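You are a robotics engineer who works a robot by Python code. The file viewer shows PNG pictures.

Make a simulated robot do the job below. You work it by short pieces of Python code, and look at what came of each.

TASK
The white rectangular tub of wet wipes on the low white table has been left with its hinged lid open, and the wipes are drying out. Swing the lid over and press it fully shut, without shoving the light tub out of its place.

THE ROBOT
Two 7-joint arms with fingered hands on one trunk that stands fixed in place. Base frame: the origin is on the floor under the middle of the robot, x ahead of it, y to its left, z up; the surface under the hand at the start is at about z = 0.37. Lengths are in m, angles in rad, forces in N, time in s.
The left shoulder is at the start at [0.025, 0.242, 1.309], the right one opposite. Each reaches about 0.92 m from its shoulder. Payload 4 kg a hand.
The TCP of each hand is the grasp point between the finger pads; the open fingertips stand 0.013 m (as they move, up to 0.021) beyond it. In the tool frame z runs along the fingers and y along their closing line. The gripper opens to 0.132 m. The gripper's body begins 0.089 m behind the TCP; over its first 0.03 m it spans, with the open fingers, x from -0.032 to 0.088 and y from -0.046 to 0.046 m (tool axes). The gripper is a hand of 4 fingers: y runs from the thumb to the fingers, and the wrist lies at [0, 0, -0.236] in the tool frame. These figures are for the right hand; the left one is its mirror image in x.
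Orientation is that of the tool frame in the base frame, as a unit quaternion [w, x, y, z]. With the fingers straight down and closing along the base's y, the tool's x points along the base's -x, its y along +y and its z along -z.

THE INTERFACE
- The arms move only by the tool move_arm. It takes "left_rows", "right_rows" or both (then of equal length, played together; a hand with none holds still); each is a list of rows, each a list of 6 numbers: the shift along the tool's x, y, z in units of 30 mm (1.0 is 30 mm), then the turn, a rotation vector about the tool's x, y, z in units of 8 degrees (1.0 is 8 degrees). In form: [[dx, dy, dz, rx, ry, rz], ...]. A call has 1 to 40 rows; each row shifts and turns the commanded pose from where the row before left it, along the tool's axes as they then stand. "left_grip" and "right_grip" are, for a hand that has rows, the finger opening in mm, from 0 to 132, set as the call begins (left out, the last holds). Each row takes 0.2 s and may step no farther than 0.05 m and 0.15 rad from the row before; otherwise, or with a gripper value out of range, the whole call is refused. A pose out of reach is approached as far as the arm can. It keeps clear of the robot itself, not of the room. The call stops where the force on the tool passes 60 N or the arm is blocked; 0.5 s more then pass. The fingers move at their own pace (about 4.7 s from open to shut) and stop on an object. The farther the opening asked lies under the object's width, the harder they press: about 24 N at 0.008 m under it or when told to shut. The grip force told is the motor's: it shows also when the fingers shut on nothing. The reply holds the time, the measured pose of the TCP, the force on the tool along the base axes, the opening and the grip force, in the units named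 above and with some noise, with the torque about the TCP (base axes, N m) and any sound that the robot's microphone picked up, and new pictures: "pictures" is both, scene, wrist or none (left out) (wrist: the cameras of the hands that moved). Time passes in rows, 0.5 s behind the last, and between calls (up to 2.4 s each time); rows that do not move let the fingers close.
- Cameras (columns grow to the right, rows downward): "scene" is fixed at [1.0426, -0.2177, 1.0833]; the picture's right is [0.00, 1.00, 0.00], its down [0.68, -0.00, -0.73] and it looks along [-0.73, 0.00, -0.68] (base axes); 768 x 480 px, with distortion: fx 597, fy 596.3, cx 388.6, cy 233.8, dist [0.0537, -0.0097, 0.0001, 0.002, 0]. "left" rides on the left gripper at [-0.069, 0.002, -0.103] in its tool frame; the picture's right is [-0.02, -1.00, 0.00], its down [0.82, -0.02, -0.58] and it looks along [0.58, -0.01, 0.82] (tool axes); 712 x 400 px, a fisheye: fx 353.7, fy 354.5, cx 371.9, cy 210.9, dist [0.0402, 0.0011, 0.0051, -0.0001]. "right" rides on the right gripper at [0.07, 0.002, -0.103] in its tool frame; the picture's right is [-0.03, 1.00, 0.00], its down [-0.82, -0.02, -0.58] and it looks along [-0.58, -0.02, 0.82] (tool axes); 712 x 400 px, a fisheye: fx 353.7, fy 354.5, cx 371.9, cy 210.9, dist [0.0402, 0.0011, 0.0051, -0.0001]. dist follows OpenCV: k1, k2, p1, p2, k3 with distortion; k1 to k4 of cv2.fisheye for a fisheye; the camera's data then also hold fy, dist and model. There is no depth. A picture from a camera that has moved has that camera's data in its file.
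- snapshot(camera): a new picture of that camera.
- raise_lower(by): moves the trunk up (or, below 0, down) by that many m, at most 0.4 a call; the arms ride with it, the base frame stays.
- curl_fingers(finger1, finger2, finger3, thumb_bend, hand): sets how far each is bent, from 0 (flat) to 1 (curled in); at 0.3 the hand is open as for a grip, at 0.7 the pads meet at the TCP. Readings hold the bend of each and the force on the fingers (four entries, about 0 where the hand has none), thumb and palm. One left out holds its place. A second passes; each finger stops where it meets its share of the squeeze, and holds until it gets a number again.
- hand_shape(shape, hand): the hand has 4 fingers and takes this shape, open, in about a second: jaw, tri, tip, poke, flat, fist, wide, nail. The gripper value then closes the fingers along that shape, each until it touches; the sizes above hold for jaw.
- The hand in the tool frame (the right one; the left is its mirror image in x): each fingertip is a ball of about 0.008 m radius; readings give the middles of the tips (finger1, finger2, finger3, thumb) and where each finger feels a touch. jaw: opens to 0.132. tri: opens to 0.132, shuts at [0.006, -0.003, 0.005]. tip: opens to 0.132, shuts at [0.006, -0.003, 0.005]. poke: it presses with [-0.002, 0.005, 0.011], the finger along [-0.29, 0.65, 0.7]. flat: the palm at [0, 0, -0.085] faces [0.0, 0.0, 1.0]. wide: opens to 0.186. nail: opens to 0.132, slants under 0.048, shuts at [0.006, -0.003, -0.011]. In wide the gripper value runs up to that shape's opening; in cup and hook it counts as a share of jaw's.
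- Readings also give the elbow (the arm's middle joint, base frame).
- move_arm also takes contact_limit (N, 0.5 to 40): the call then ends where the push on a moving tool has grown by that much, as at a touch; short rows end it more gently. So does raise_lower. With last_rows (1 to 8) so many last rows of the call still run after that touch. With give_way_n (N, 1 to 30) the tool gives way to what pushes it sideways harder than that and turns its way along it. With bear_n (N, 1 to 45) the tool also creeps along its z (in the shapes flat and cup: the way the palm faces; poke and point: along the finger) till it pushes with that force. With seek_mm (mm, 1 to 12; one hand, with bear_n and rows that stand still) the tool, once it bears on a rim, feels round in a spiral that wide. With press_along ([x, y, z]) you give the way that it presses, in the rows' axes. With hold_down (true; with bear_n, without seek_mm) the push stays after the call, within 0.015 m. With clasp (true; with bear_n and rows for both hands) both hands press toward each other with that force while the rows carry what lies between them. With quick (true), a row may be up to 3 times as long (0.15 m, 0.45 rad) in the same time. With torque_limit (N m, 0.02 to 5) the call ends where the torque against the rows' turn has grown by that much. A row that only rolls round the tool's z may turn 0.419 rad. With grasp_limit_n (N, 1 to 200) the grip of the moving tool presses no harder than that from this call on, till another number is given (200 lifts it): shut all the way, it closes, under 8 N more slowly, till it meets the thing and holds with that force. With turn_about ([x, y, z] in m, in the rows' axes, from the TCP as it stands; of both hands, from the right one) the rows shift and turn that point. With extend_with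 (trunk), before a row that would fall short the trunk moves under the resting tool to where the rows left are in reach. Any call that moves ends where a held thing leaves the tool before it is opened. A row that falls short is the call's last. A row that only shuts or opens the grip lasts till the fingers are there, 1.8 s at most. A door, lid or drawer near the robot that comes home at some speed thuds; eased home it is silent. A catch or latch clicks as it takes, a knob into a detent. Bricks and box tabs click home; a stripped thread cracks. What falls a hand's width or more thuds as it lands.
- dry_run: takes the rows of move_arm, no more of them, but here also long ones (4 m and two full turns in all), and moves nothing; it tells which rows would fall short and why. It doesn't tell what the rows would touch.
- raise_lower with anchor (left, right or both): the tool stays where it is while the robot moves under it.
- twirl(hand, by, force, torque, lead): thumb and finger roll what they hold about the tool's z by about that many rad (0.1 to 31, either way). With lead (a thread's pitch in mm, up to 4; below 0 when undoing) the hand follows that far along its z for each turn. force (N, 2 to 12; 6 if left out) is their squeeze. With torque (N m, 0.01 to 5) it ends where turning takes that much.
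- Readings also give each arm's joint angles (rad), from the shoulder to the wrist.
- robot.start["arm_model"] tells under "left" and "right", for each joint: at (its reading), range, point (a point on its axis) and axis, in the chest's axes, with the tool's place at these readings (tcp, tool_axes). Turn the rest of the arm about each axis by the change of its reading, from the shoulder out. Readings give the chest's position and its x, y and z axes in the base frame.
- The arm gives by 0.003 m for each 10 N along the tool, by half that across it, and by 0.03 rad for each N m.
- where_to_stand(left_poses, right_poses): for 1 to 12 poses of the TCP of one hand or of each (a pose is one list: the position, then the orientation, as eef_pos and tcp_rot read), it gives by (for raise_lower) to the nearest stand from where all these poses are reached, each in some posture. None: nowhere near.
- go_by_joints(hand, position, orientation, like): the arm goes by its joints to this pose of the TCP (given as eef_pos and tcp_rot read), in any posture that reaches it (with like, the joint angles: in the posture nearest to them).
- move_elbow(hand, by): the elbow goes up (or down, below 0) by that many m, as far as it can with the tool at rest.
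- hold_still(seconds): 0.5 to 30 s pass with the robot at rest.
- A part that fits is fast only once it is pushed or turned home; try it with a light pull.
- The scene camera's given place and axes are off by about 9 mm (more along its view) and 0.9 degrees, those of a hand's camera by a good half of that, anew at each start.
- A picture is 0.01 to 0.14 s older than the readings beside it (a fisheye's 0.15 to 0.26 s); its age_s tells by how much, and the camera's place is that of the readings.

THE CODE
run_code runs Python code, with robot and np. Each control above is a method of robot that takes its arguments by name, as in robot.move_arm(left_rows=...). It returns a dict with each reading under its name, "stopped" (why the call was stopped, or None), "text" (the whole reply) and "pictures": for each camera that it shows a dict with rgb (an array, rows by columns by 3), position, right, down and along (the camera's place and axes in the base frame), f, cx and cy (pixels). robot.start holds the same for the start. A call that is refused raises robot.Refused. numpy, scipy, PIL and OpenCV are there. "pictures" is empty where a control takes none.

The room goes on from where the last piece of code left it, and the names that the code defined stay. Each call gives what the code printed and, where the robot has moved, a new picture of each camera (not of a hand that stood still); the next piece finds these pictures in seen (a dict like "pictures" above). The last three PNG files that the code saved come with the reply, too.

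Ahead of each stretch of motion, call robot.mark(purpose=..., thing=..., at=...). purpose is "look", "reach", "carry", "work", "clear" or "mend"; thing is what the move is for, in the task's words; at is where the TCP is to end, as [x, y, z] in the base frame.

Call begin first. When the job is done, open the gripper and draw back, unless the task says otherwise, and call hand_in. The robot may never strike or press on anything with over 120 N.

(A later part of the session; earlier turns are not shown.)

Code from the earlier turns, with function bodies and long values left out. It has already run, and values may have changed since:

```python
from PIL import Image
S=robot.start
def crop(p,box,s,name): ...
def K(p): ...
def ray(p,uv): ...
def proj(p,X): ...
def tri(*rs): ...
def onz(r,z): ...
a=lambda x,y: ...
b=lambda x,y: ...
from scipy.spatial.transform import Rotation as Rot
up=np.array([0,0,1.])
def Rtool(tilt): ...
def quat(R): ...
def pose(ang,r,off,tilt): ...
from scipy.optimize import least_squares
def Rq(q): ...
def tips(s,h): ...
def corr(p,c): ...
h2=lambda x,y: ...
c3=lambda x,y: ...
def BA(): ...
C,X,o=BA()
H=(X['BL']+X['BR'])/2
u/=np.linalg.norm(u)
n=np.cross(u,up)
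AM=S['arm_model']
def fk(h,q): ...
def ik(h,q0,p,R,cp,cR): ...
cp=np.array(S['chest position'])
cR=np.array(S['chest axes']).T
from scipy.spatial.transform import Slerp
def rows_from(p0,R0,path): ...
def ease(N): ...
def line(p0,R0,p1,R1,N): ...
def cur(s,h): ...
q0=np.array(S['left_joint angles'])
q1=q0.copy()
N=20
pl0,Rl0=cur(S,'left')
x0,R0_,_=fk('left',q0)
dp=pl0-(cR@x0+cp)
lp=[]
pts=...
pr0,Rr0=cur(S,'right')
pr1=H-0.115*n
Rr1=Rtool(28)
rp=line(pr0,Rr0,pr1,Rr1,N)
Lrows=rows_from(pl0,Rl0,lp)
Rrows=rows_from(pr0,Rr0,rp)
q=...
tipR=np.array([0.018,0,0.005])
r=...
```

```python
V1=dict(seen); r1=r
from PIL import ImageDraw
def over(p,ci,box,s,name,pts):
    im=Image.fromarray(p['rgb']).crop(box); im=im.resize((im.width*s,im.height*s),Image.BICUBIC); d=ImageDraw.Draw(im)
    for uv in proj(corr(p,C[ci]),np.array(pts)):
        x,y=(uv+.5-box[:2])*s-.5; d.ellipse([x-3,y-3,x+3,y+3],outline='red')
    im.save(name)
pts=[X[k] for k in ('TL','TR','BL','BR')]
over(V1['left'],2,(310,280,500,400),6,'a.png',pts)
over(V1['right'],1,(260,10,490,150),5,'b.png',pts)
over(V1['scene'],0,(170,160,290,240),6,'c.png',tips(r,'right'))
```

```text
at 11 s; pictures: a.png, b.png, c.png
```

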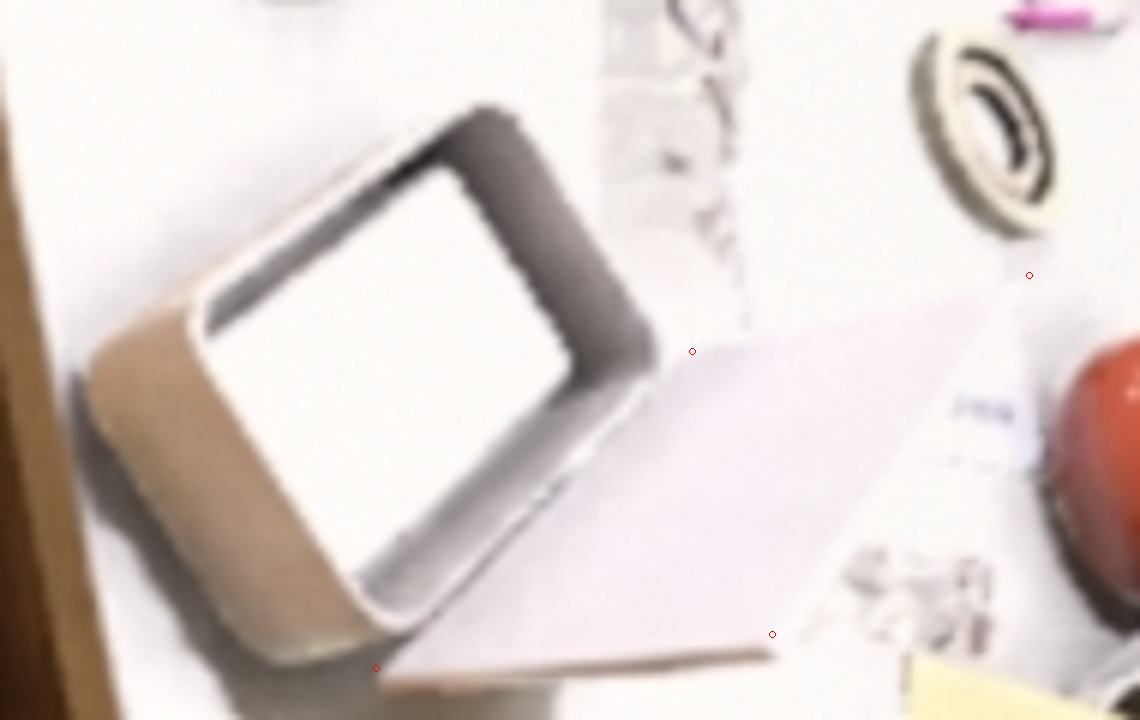

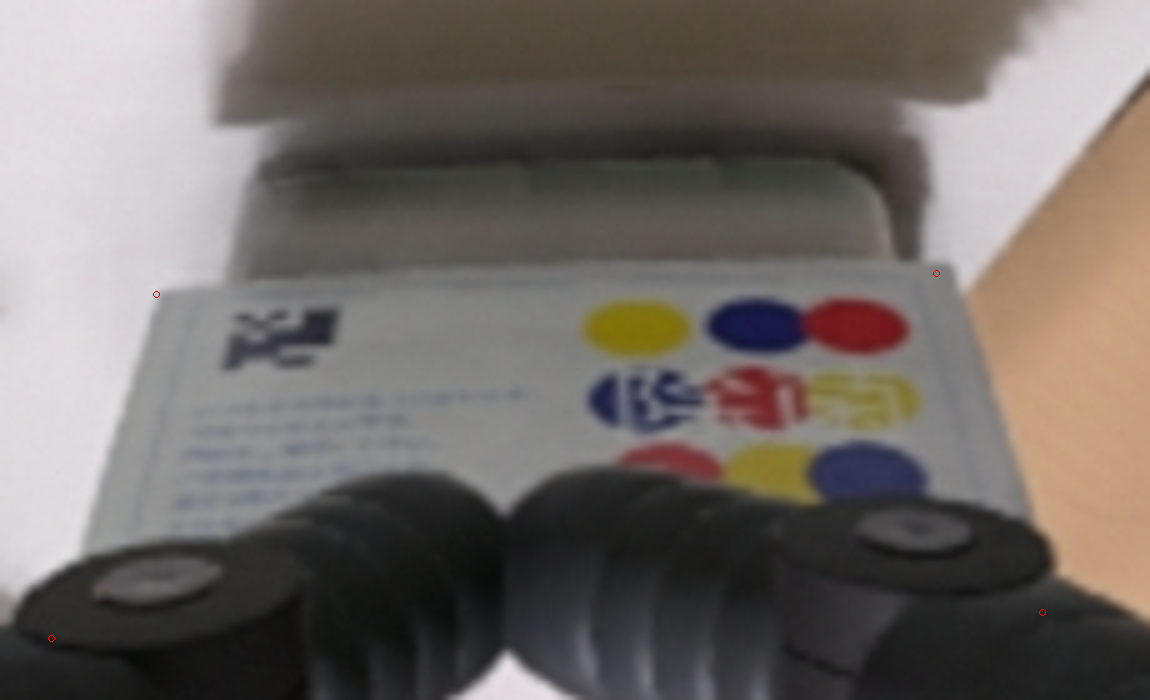

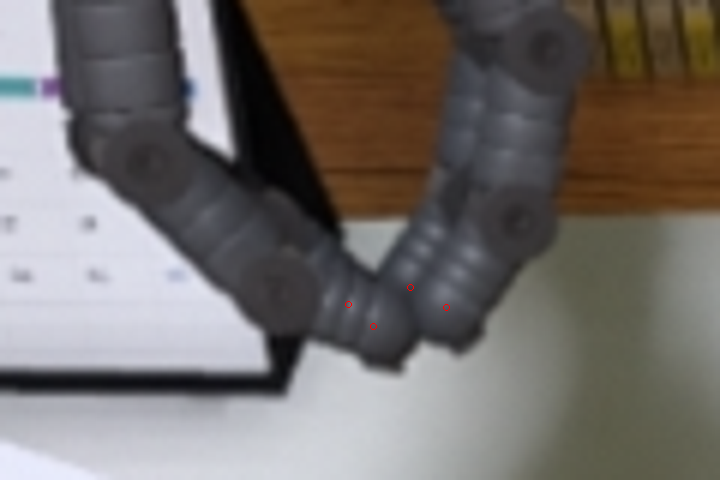

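```python
H=H-0.0015*n
def arc(ang,extra=0.):
    f=np.clip(ang/100,0,1); return pose(ang,0.078+0.008*f,0.011+extra,-3+31*f)
p0,R0=cur(r,'right'); pe,Re=arc(106)
pc=pe-0.045*n+0.004*up
path=[((1-s)**2*p0+2*s*(1-s)*pc+s*s*pe,Re) for s in ease(11)]
path+=[arc(A) for A in np.linspace(106,88,8)[1:]]
rows=rows_from(p0,R0,path)
rest=[arc(A) for A in np.linspace(88,0,15)[1:]]
d=robot.dry_run(right_rows=rows_from(p0,R0,path+rest)); print(d['text'])
if d['text'].startswith('every row'):
    robot.mark(purpose="work",thing="lid of the wet wipes tub",at=[float(v) for v in path[-1][0]])
    r=robot.move_arm(right_rows=rows); print(r['text']); print(path[-1][0])
```

```text
every row is in reach
right fingertips at the last pose, as now bent (base frame): [[0.622, -0.326, 0.426], [0.654, -0.309, 0.425], [0.66, -0.321, 0.425], [0.627, -0.337, 0.426]]
clock: 15.3
left_eef_pos: [0.5985, -0.045, 0.6909]
left_tcp_rot: [0.547, -0.093, 0.756, -0.348]
left_contact_force: [0.0, -0.2, 0.3]
left_wrist_torque: [-0.03, 0.0, 0.0]
left_width: 0.1318
left_finger_force: 0.0
left_shape: jaw
left_bend: [0.3, 0.3, 0.3, 0.3]
left_finger forces: [0.1, 0.0, 0.1, 0.0, 0.0, 0.0]
left_fingertips: [[-0.0185, 0.0746, 0.0052], [0.0185, 0.0741, 0.0052], [0.0175, -0.0739, 0.0052], [-0.0176, -0.0739, 0.0056]]
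left_joint angles: [0.316, -0.106, -0.524, 2.082, -0.148, -0.719, 2.292]
left_elbow: [0.1265, 0.1889, 0.5828]
right_eef_pos: [0.5615, -0.3589, 0.495]
right_tcp_rot: [0.207, -0.212, 0.954, 0.047]
right_contact_force: [0.3, -0.5, -0.1]
right_wrist_torque: [0.02, 0.01, 0.01]
right_width: 0.0018
right_finger_force: 2.8
right_shape: jaw
right_bend: [0.71, 0.71, 0.71, 0.69]
right_finger forces: [0.0, 0.0, 0.0, 0.1, 0.0, 0.1]
right_fingertips: [[0.0173, 0.0051, 0.0037], [-0.0176, 0.0069, 0.0039], [-0.0175, -0.0077, 0.0038], [0.0181, -0.0082, 0.005]]
right_joint angles: [0.546, 0.995, -0.482, 1.843, 0.955, -1.114, -1.515]
right_elbow: [0.1739, -0.5275, 0.7381]
right joints allow a turn about the tool's z of: [5.76, -1.571]
trunk travel left (down, up): [-0.165, 0.591]
chest position: [0.0813, -0.0003, 0.9376]
chest axes: [[0.9497, -0.0001, -0.3131], [0.0001, 1.0, 0.0], [0.3131, -0.0001, 0.9497]]
[ 0.5625 -0.3587  0.4966]
at 15 s; pictures: scene, right
```

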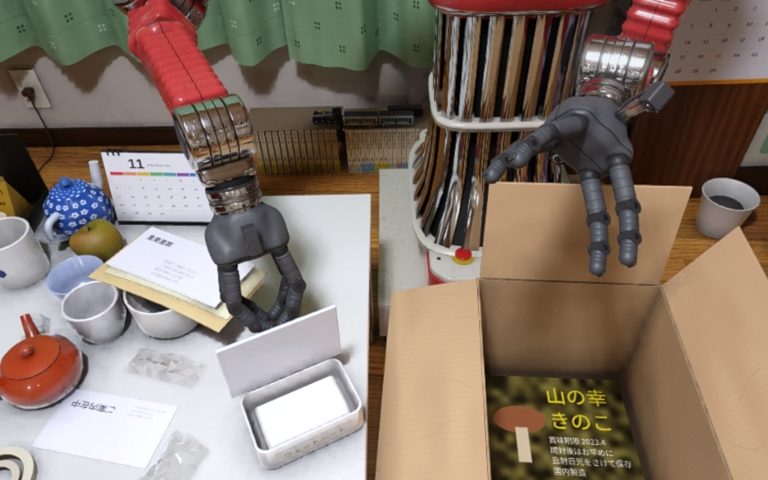

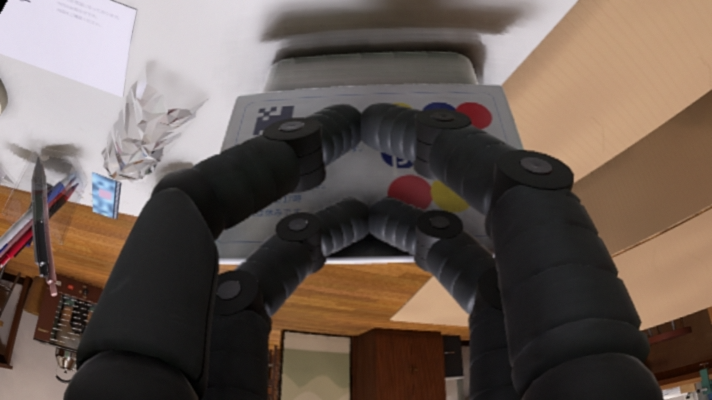

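```python
V2=dict(seen); V2['left']=robot.snapshot(camera='left')['pictures']['left']
def lidpts(A):
    e=np.cos(np.radians(A))*n+np.sin(np.radians(A))*up
    return [H+s*.074*u+l*e for s in (-1,1) for l in (0,.0985)]
pts=lidpts(90)+list(tips(r,'right'))
over(V2['left'],2,(310,280,500,400),6,'a.png',pts)
over(V2['scene'],0,(190,280,390,480),5,'b.png',pts)
```

```text
at 15 s; pictures: a.png, b.png
```

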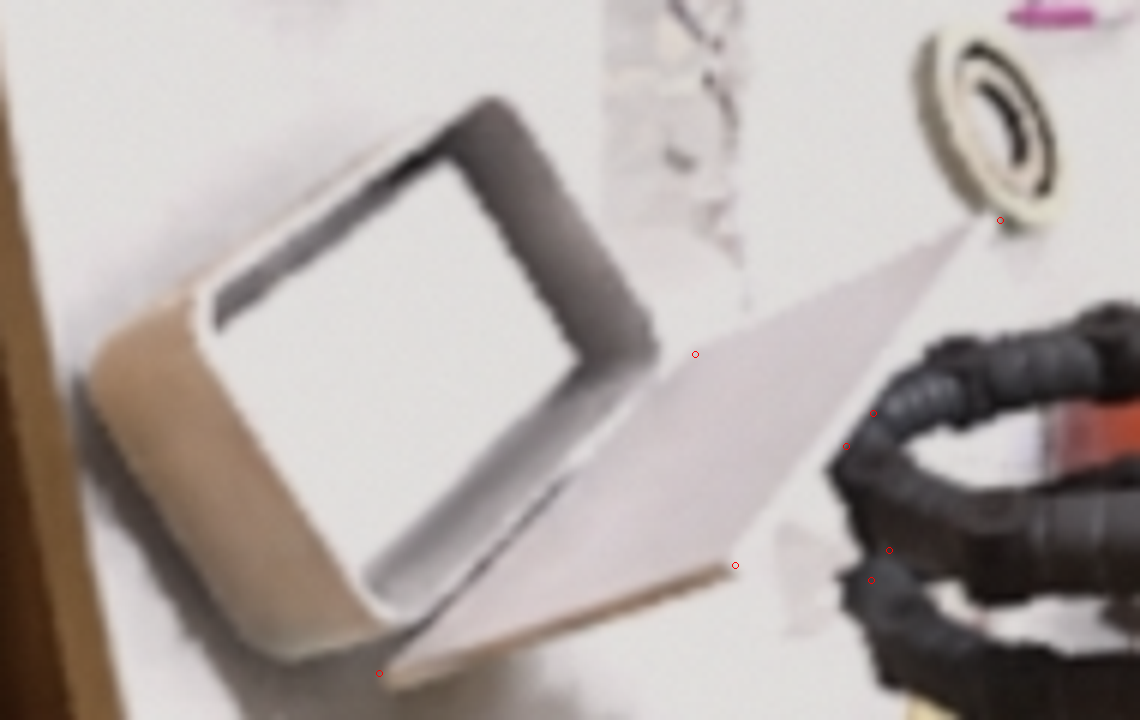

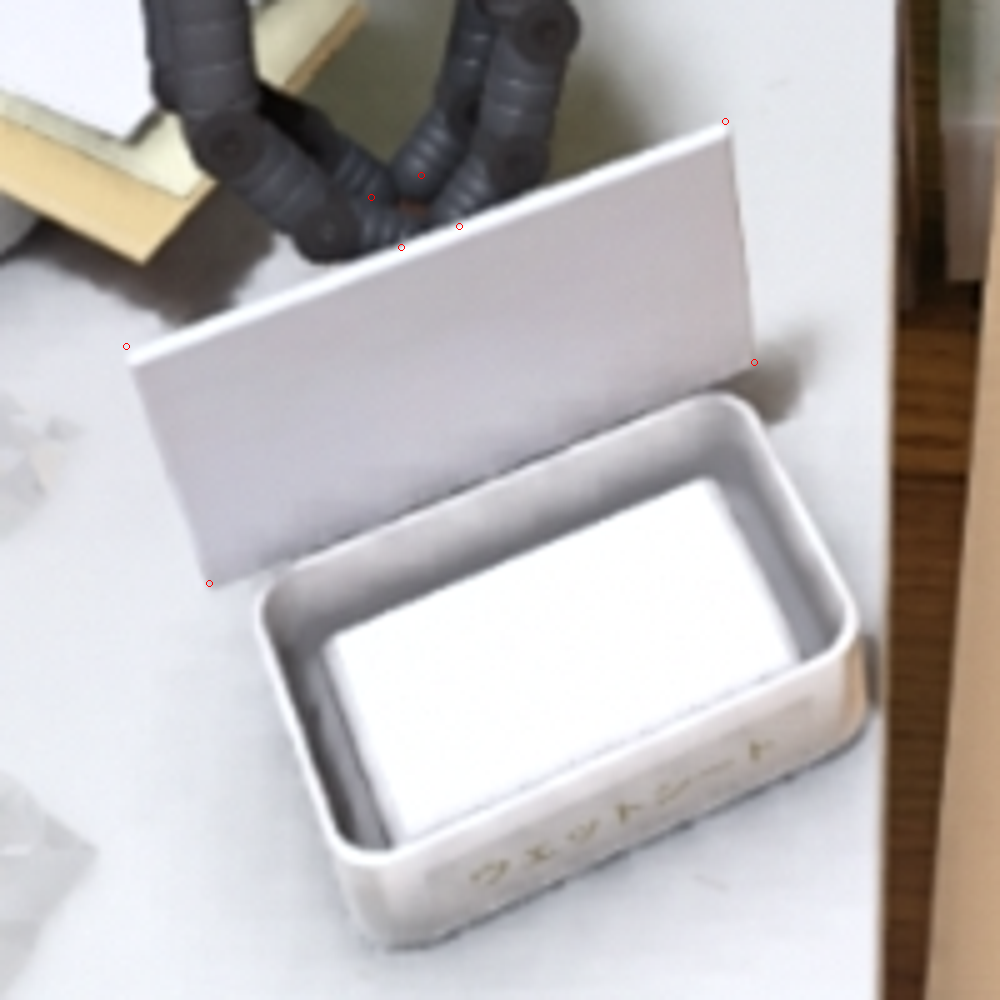

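```python
pc0,Rc0=path[-1]
path=[arc(88+(7-88)*s) for s in ease(18)]
robot.mark(purpose="work",thing="lid of the wet wipes tub",at=[float(v) for v in path[-1][0]])
r=robot.move_arm(right_rows=rows_from(pc0,Rc0,path))
def show(r): print('\n'.join(l for l in r['text'].split('\n') if not l.startswith(('left','chest','trunk'))))
show(r); print(path[-1][0])
V3={k:robot.snapshot(camera=k)['pictures'][k] for k in ('left','scene')}
pts=lidpts(7)+list(tips(r,'right'))
over(V3['left'],2,(310,280,500,400),6,'a.png',pts)
over(V3['scene'],0,(190,280,390,480),5,'b.png',pts)
```

```text
clock: 19.5
right_eef_pos: [0.6395, -0.3238, 0.4376]
right_tcp_rot: [-0.007, -0.218, 0.976, -0.002]
right_contact_force: [0.1, -0.5, -0.6]
right_wrist_torque: [0.01, -0.02, 0.0]
right_width: 0.0011
right_finger_force: 2.5
right_shape: jaw
right_bend: [0.71, 0.71, 0.71, 0.69]
right_finger forces: [0.0, 0.1, 0.0, 0.0, 0.1, 0.1]
right_fingertips: [[0.0177, 0.0052, 0.0047], [-0.018, 0.0071, 0.0057], [-0.0175, -0.0077, 0.0038], [0.0181, -0.0082, 0.005]]
right_joint angles: [1.059, 0.548, -0.777, 1.152, 0.845, -1.522, -1.67]
right_elbow: [0.3286, -0.4082, 0.7155]
right joints allow a turn about the tool's z of: [5.585, -1.396]
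heard: click
[ 0.6395 -0.3223  0.4398]
at 19 s; pictures: scene, right, a.png, b.png
```

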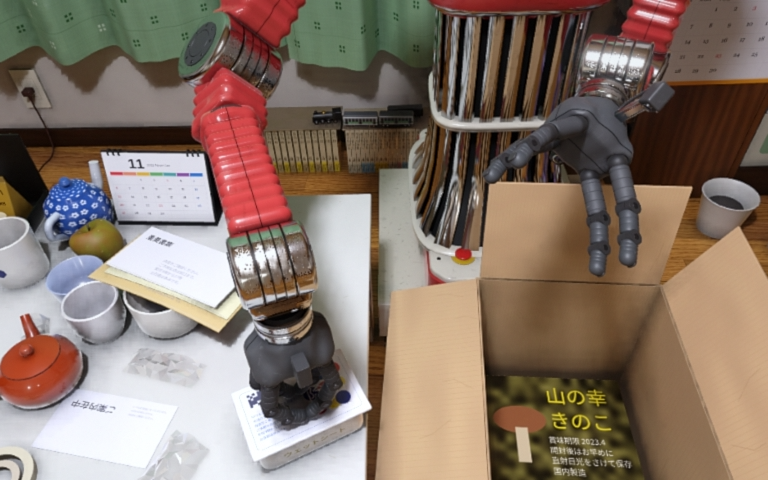

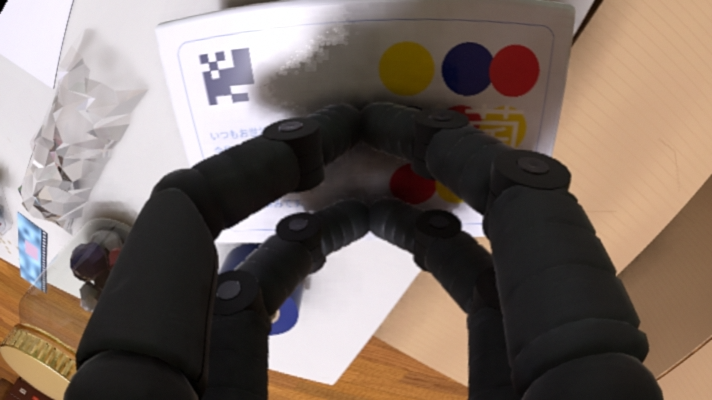

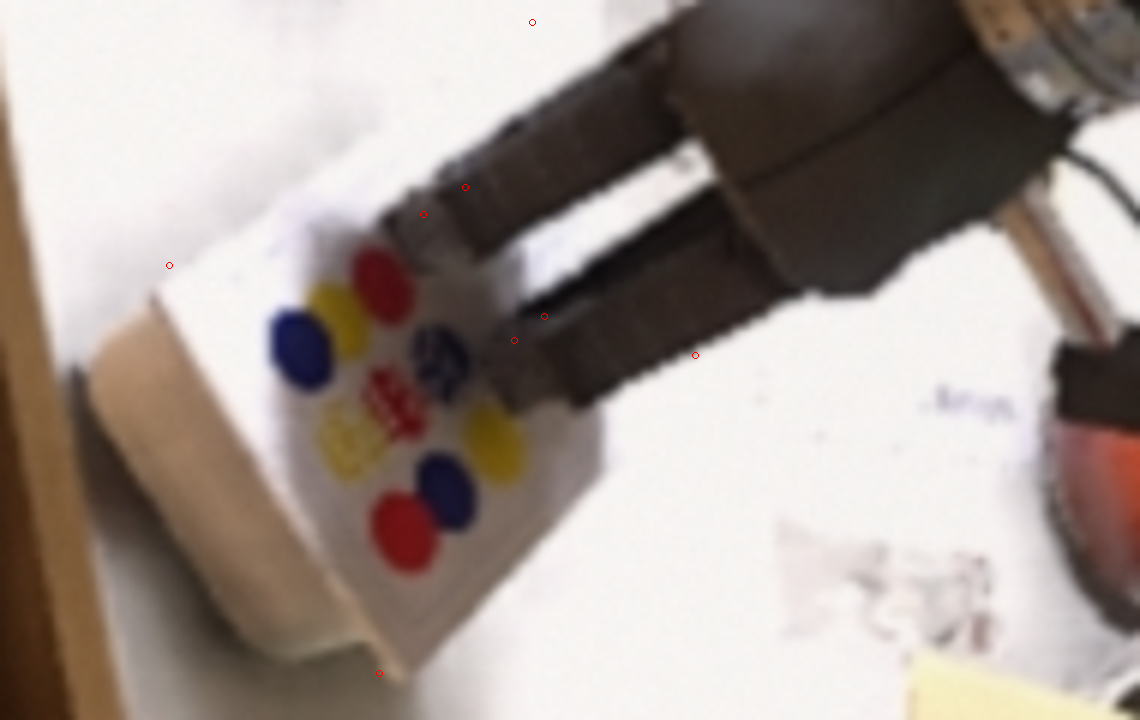

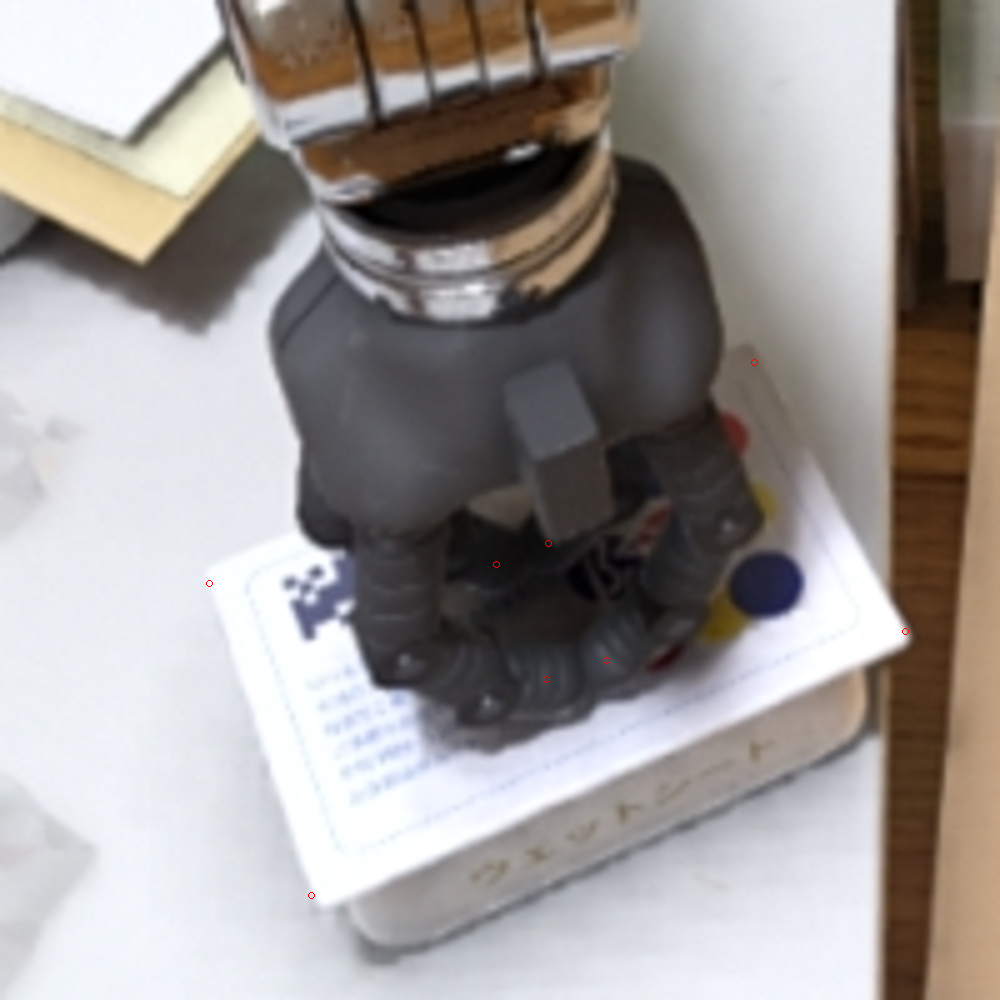

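```python
pc0,Rc0=path[-1]
path=[(pc0-up*0.001*i,Rc0) for i in range(1,17)]
robot.mark(purpose="work",thing="lid of the wet wipes tub",at=[float(v) for v in pc0-up*0.011])
r=robot.move_arm(right_rows=rows_from(pc0,Rc0,path),contact_limit=10)
show(r); print(r['stopped'])
V4={k:robot.snapshot(camera=k)['pictures'][k] for k in ('left','scene')}
pts=lidpts(0)+list(tips(r,'right'))
over(V4['left'],2,(310,280,500,400),6,'a.png',pts)
over(V4['scene'],0,(190,280,390,480),5,'b.png',pts)
```

```text
clock: 22.2
right_eef_pos: [0.6406, -0.3228, 0.4356]
right_tcp_rot: [-0.006, -0.218, 0.976, -0.002]
right_contact_force: [-0.4, -0.1, 4.0]
right_wrist_torque: [0.07, -0.05, -0.01]
right_width: 0.0
right_finger_force: 23.7
right_shape: jaw
right_bend: [0.72, 0.72, 0.72, 0.71]
right_finger forces: [0.0, 0.0, 0.0, 0.1, 0.1, 0.0]
right_fingertips: [[0.0173, 0.0039, 0.0051], [-0.018, 0.0045, 0.004], [-0.0183, -0.0051, 0.0034], [0.0181, -0.0047, 0.0035]]
right_joint angles: [1.058, 0.545, -0.777, 1.141, 0.841, -1.51, -1.674]
right_elbow: [0.3278, -0.4068, 0.7163]
right joints allow a turn about the tool's z of: [5.585, -1.396]
stopped in row 11 (right hand): the force on the tool changed by as much as was asked; the commanded pose now lies on the row's line, as far along as the tool got
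stopped in row 11 (right hand): the force on the tool changed by as much as was asked; the commanded pose now lies on the row's line, as far along as the tool got
at 22 s; pictures: scene, right, a.png, b.png
```

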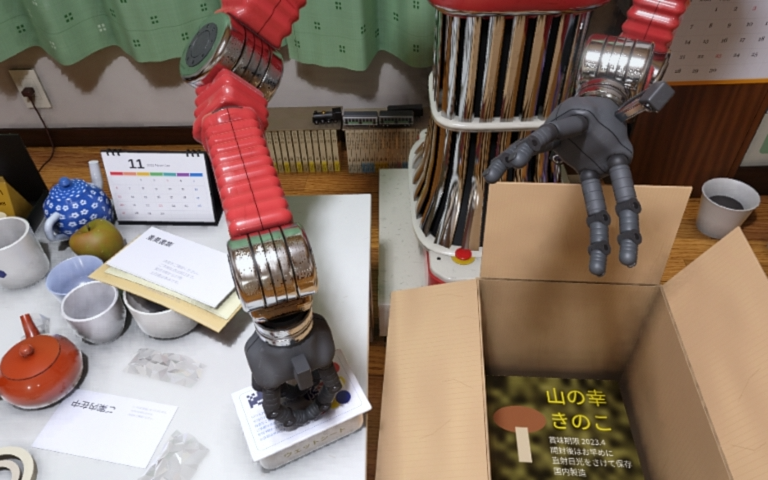

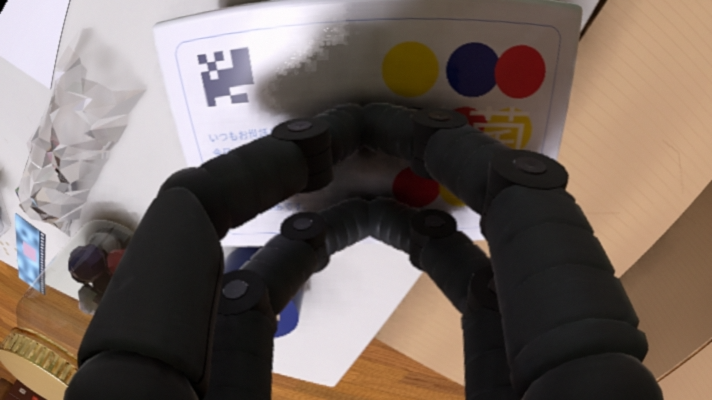

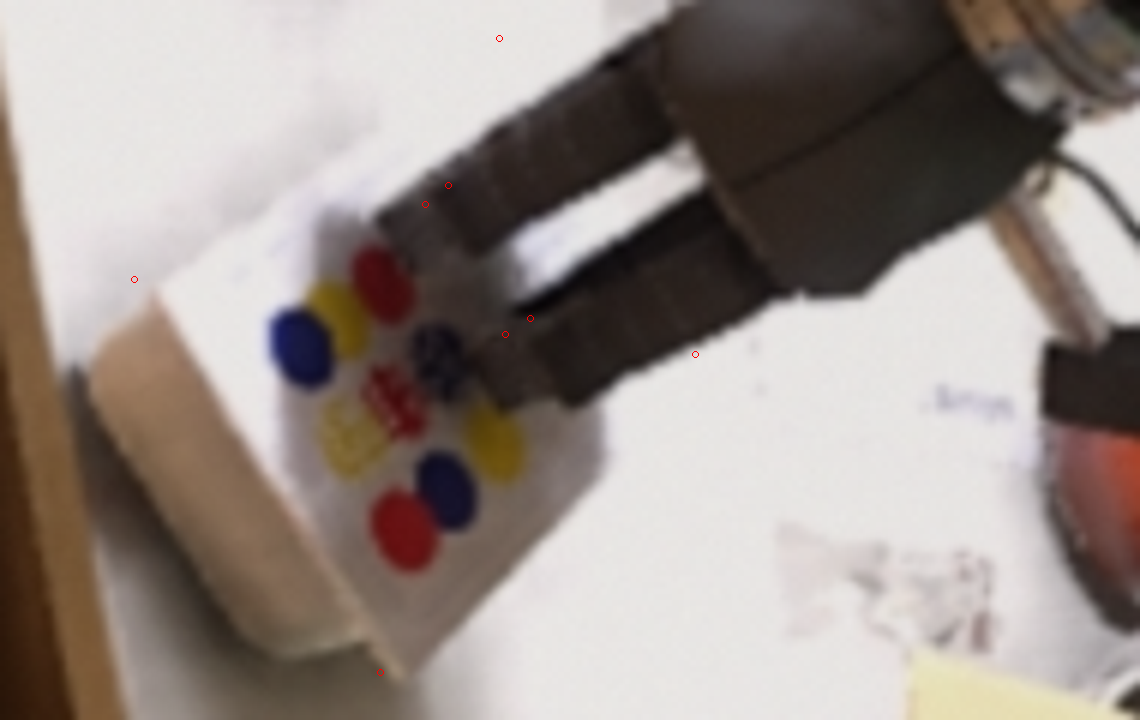

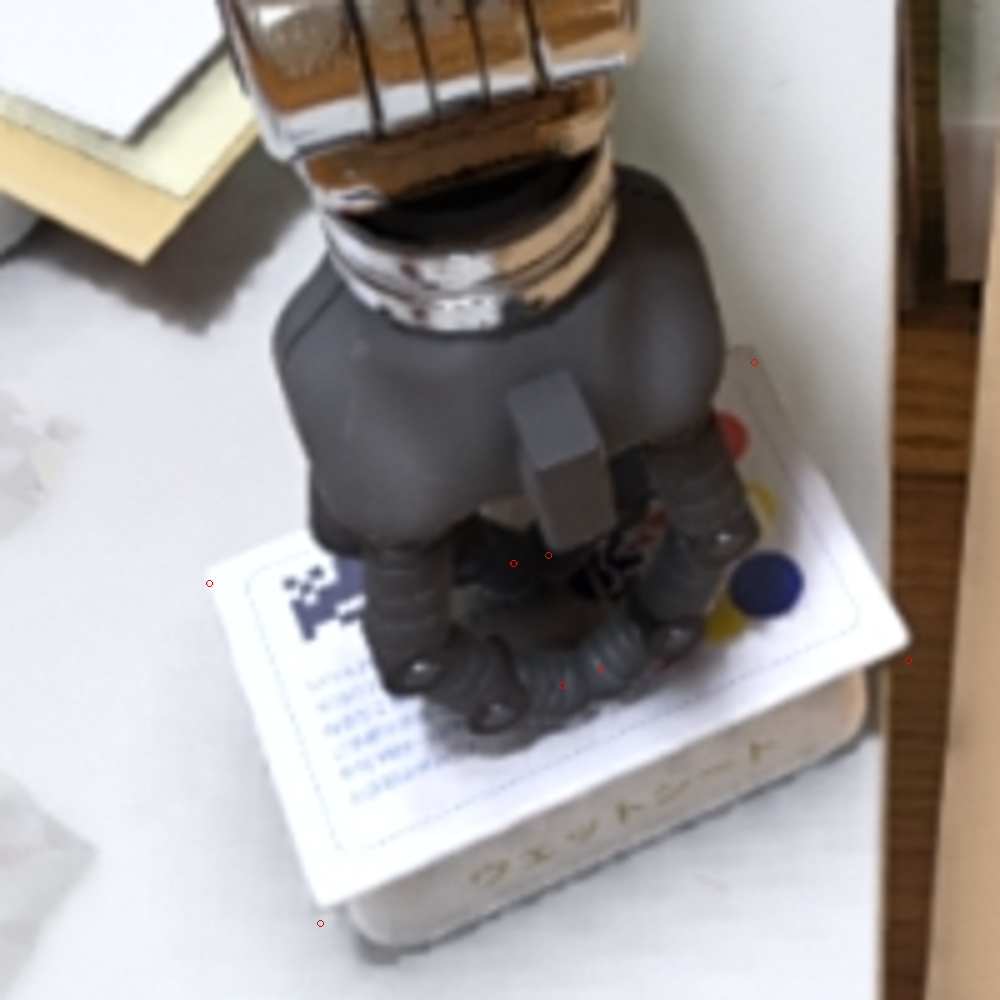

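```python
from scipy import ndimage as ndi
def blob(p,uv,kind):
    im=p['rgb'].astype(float); s=im.sum(2)+30
    f={'r':(im[...,0]-im[...,1])/s,'b':(im[...,2]-im[...,0]*.5-im[...,1]*.5)/s,'y':(im[...,1]-im[...,2])/s}[kind]
    x,y=int(round(uv[0])),int(round(uv[1])); L,_=ndi.label(f>f[y,x]*.5); m=L==L[y,x]; c=ndi.center_of_mass(m); return (c[1],c[0]),int(m.sum())
l6=lambda x,y:((x+.5)/6-.5+310,(y+.5)/6-.5+280)
feat={'red_back':('r',a(735,437),l6(403,533),(520,71)),'blue_front':('b',a(768,583),l6(302,348),None),'yel_back':('y',None,l6(495,445),(410,68)),'blue_back':('b',None,l6(447,490),(470,68))}
for k,(kd,*uvs) in feat.items():
    rs=[]
    for (cam,ci),uv in zip((('scene',0),('left',2),('right',1)),uvs):
        if uv is None or (k=='red_back' and cam=='scene'): continue
        p=seen['right'] if cam=='right' else V4[cam]
        c,ar=blob(p,uv,kd); rs.append(ray(corr(p,C[ci]),c)); print(' ',cam,np.round(c,1),ar)
    Y,e=tri(*rs); print(k,(Y-H)@n,(Y-H)@u,Y[2],e)
V4['right']=seen['right']
def crop2(p,box,s,name,lo,hi):
    im=np.clip((p['rgb'].astype(float)-lo)/(hi-lo),0,1)*255
    im=Image.fromarray(im.astype(np.uint8)).crop(box); im.resize((im.width*s,im.height*s),Image.BICUBIC).save(name)
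def avg(cam,N=6):
    ps=[robot.snapshot(camera=cam)['pictures'][cam] for _ in range(N)]; q=dict(ps[0]); q['rgb']=np.mean([p['rgb'] for p in ps],0); return q
AL=avg('left'); AS=avg('scene')
crop2(AL,(315,280,435,400),9,'a.png',100,255); crop2(AS,(220,335,380,480),7,'b.png',100,255); crop(V4['right'],(130,0,610,280),3,'c.png')
```

```text
left [377.1 367.8] 108
  right [519.3  71.4] 2100
red_back 0.022462392884431314 0.05302121834739509 0.4220801715692485 [0.0005, 0.0005]
  scene [343.5 396.8] 140
  left [359.5 337.5] 86
blue_front 0.06766547479118495 0.05014808528126208 0.42054241962868977 [0.0005, 0.0005]
  left [392.  353.5] 92
  right [409.8  68.8] 2463
yel_back 0.02284790535308894 0.01477436879441625 0.42131921650108856 [0.0006, 0.0006]
  left [383.9 360.9] 64
  right [471.5  69.2] 2063
blue_back 0.02280373346749339 0.03572720893655839 0.4215586271568796 [0.0004, 0.0004]
at 22 s; pictures: a.png, b.png, c.png
```

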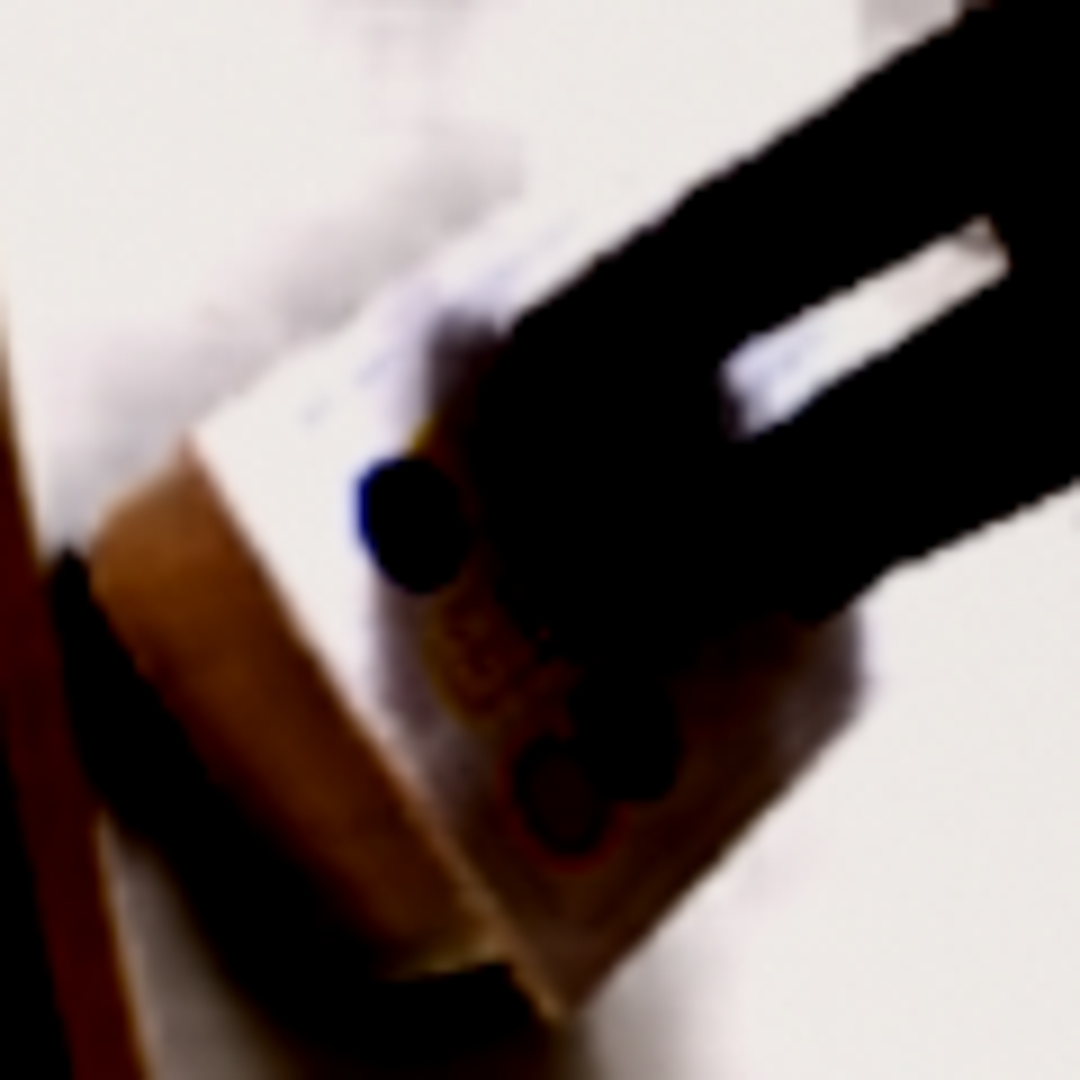

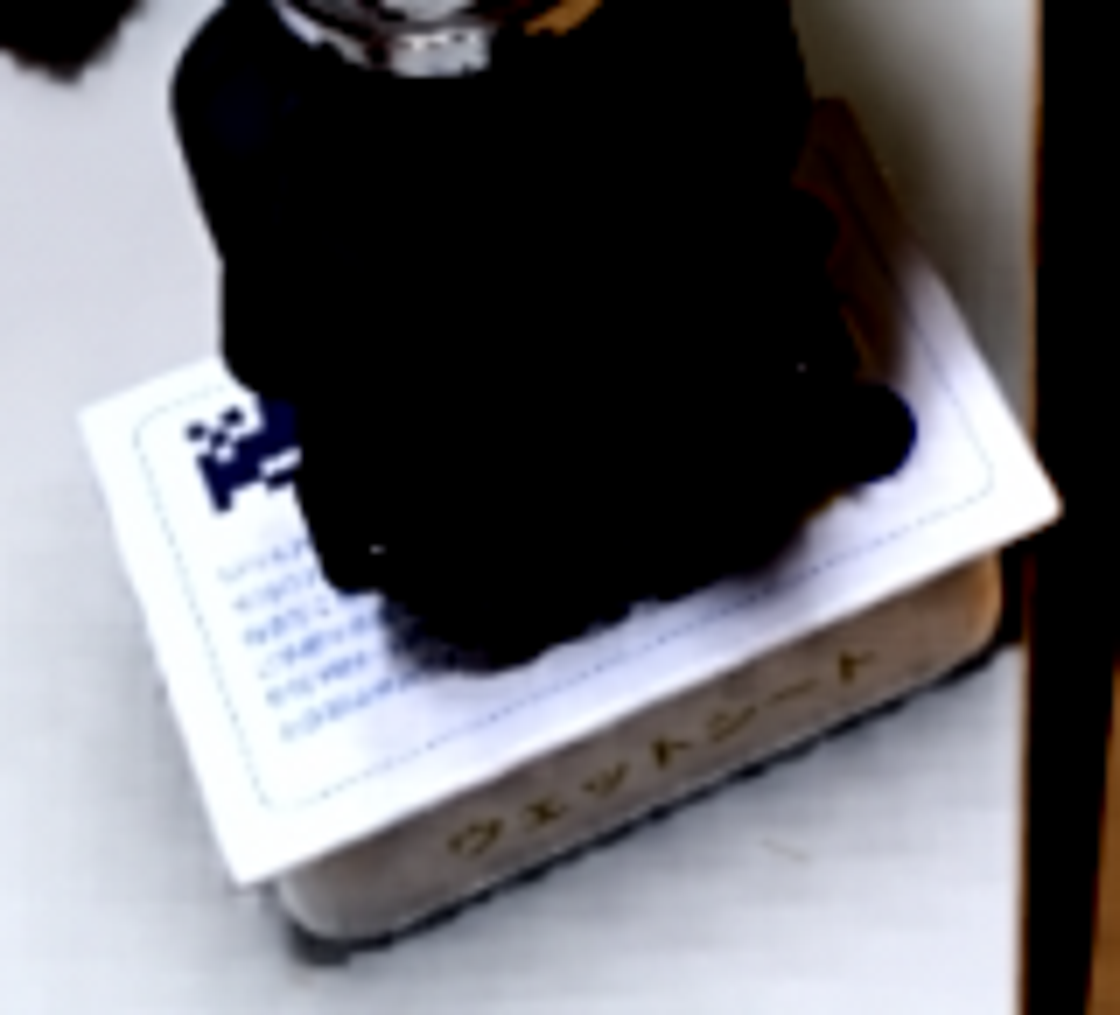

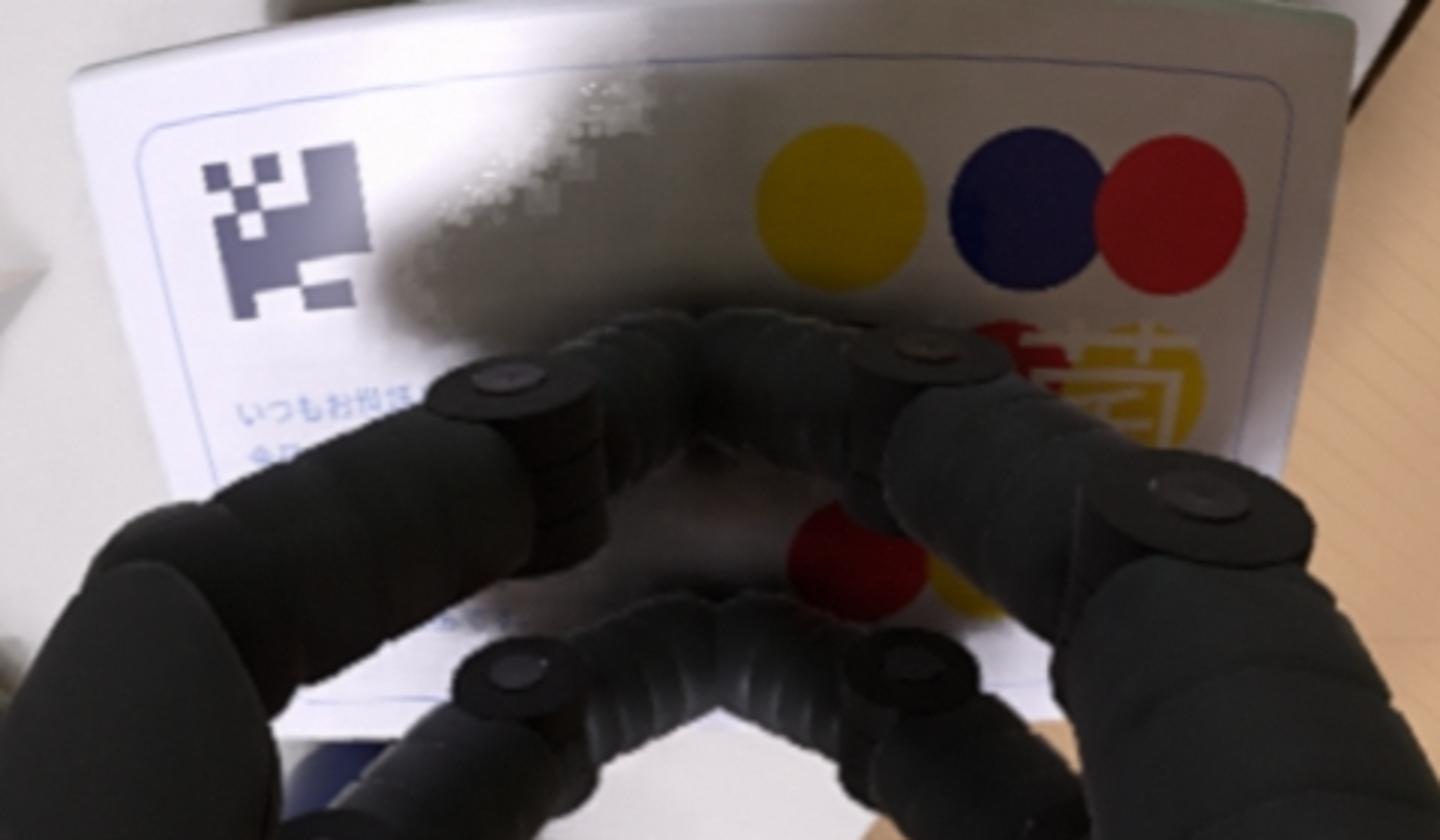

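```python
def loc(Y): return np.array([(Y-H)@n,(Y-H)@u,Y[2]])
cs=corr(V4['scene'],C[0]); cl=corr(V4['left'],C[2]); cl2=corr(V2['left'],C[2]); crr=corr(V4['right'],C[1])
for k,s_,l_ in [('back',a(749,344),l6(412,676)),('front',a(910,636),l6(158,289))]:
    Y,e=tri(ray(cs,s_),ray(cl,l_)); print(k,loc(Y),e)
print('back sc+rt',loc(tri(ray(cs,a(749,344)),ray(crr,(130+1355/3,15/3)))[0]),loc(tri(ray(cs,a(206,570)),ray(crr,(130+70/3,77/3)))[0]))
# rim: side rim outer edge (right side) from scene and left at assumed heights
for z in (.412,.415,.418):
    print(z,'scene',[loc(onz(ray(cs,a(*q)),z))[:2] for q in [(757,415),(857,600),(800,675),(400,858)]],
          'left',[loc(onz(ray(cl2,l6(*q)),z))[:2] for q in [(365,605),(195,340),(215,270)]])
```

```text
back [-0.0024  0.0734  0.4208] [0.0008, 0.0008]
front [0.0952 0.0755 0.4202] [0.0008, 0.0008]
back sc+rt [-0.0024  0.0743  0.4201] [-0.0002 -0.0741  0.4202]
0.412 scene [array([0.0144, 0.0686]), array([0.0765, 0.0699]), array([0.0891, 0.049 ]), array([ 0.0903, -0.053 ])] left [array([0.0126, 0.0654]), array([0.0806, 0.0664]), array([0.0906, 0.0511])]
0.415 scene [array([0.0164, 0.068 ]), array([0.0783, 0.0693]), array([0.0908, 0.0485]), array([ 0.092 , -0.0531])] left [array([0.0136, 0.068 ]), array([0.0809, 0.069 ]), array([0.0908, 0.0538])]
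0.418 scene [array([0.0184, 0.0674]), array([0.08  , 0.0687]), array([0.0925, 0.0479]), array([ 0.0937, -0.0532])] left [array([0.0145, 0.0706]), array([0.0813, 0.0715]), array([0.0911, 0.0565])]
at 22 s; pictures: none, as the robot has not moved
```

```python
p0,R0=cur(r,'right'); pe=p0+0.18*up-0.10*n; pc=p0+0.12*up
path=[((1-s)**2*p0+2*s*(1-s)*pc+s*s*pe,R0) for s in ease(12)]
robot.mark(purpose="clear",thing="lid of the wet wipes tub",at=[float(v) for v in pe])
r=robot.move_arm(right_rows=rows_from(p0,R0,path),right_grip=132); show(r)
```

```text
clock: 25.1
right_eef_pos: [0.5499, -0.3643, 0.6136]
right_tcp_rot: [-0.007, -0.218, 0.976, -0.002]
right_contact_force: [0.3, -0.1, 0.4]
right_wrist_torque: [0.03, 0.0, -0.04]
right_width: 0.1321
right_finger_force: 0.0
right_shape: jaw
right_bend: [0.3, 0.3, 0.3, 0.3]
right_finger forces: [0.0, 0.0, 0.1, 0.0, 0.0, 0.0]
right_fingertips: [[0.0179, 0.0741, 0.0052], [-0.0174, 0.074, 0.0063], [-0.0175, -0.0736, 0.0045], [0.018, -0.0741, 0.0047]]
right_joint angles: [1.084, 0.958, -0.717, 1.789, 1.176, -1.806, -1.415]
right_elbow: [0.2703, -0.5199, 0.7911]
right joints allow a turn about the tool's z of: [4.538, -1.571]
at 25 s; pictures: scene, right
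```

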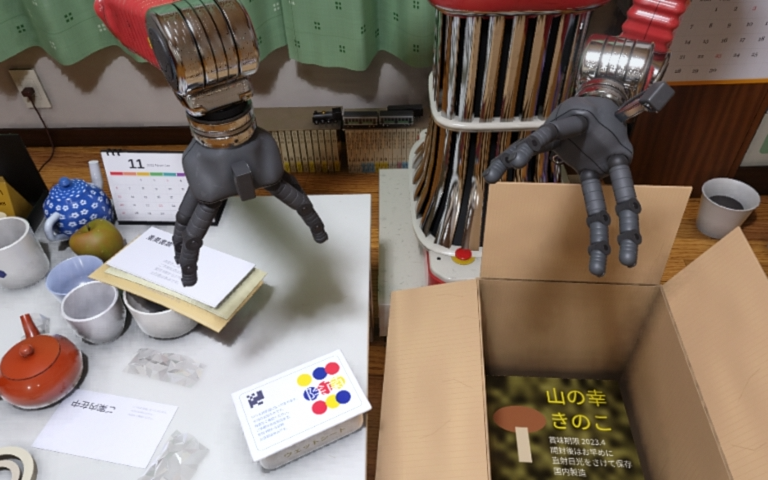

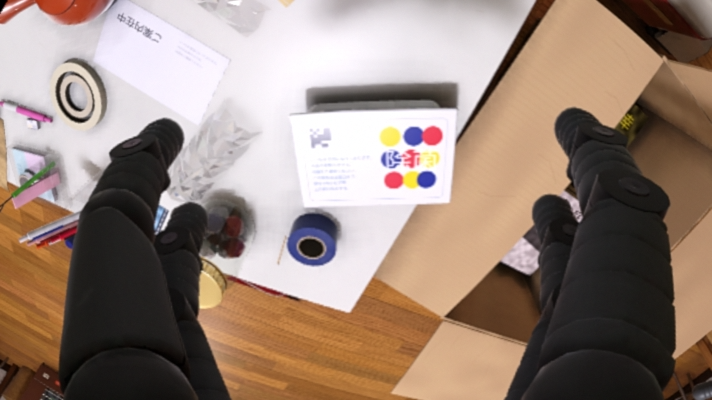

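```python
F={k:robot.snapshot(camera=k)['pictures'][k] for k in ('left','scene','right')}
print(blob(F['scene'],a(768,583),'b'),blob(F['left'],l6(302,348),'b'))
for k,kd,uvs in [('yel_back','y',((305,380),l6(495,445),(390,136))),('red_back','r',((333,368),l6(403,533),(433,135))),('red_front','r',((319,407),l6(383,283),(393,180))),('blue_front','b',((343,397),l6(302,348),(427,179)))]:
    Y,e=tri(*[ray(corr(F[c],C[i]),blob(F[c],uv,kd)[0]) for (c,i),uv in zip((('scene',0),('left',2),('right',1)),uvs)]); print(k,loc(Y),e)
crop(F['scene'],(190,280,390,480),5,'a.png'); crop(F['left'],(310,280,500,400),6,'b.png')
```

```text
((np.float64(342.9296875), np.float64(396.5234375)), 128) ((np.float64(359.5483870967742), np.float64(337.63440860215053)), 93)
yel_back [0.0229 0.0153 0.4215] [0.0009, 0.0007, 0.0008]
red_back [0.0227 0.0535 0.4217] [0.001, 0.0006, 0.0009]
red_front [0.0684 0.0188 0.4215] [0.0008, 0.0007, 0.0008]
blue_front [0.068  0.0506 0.4218] [0.001, 0.0007, 0.0009]
at 25 s; pictures: a.png, b.png
```

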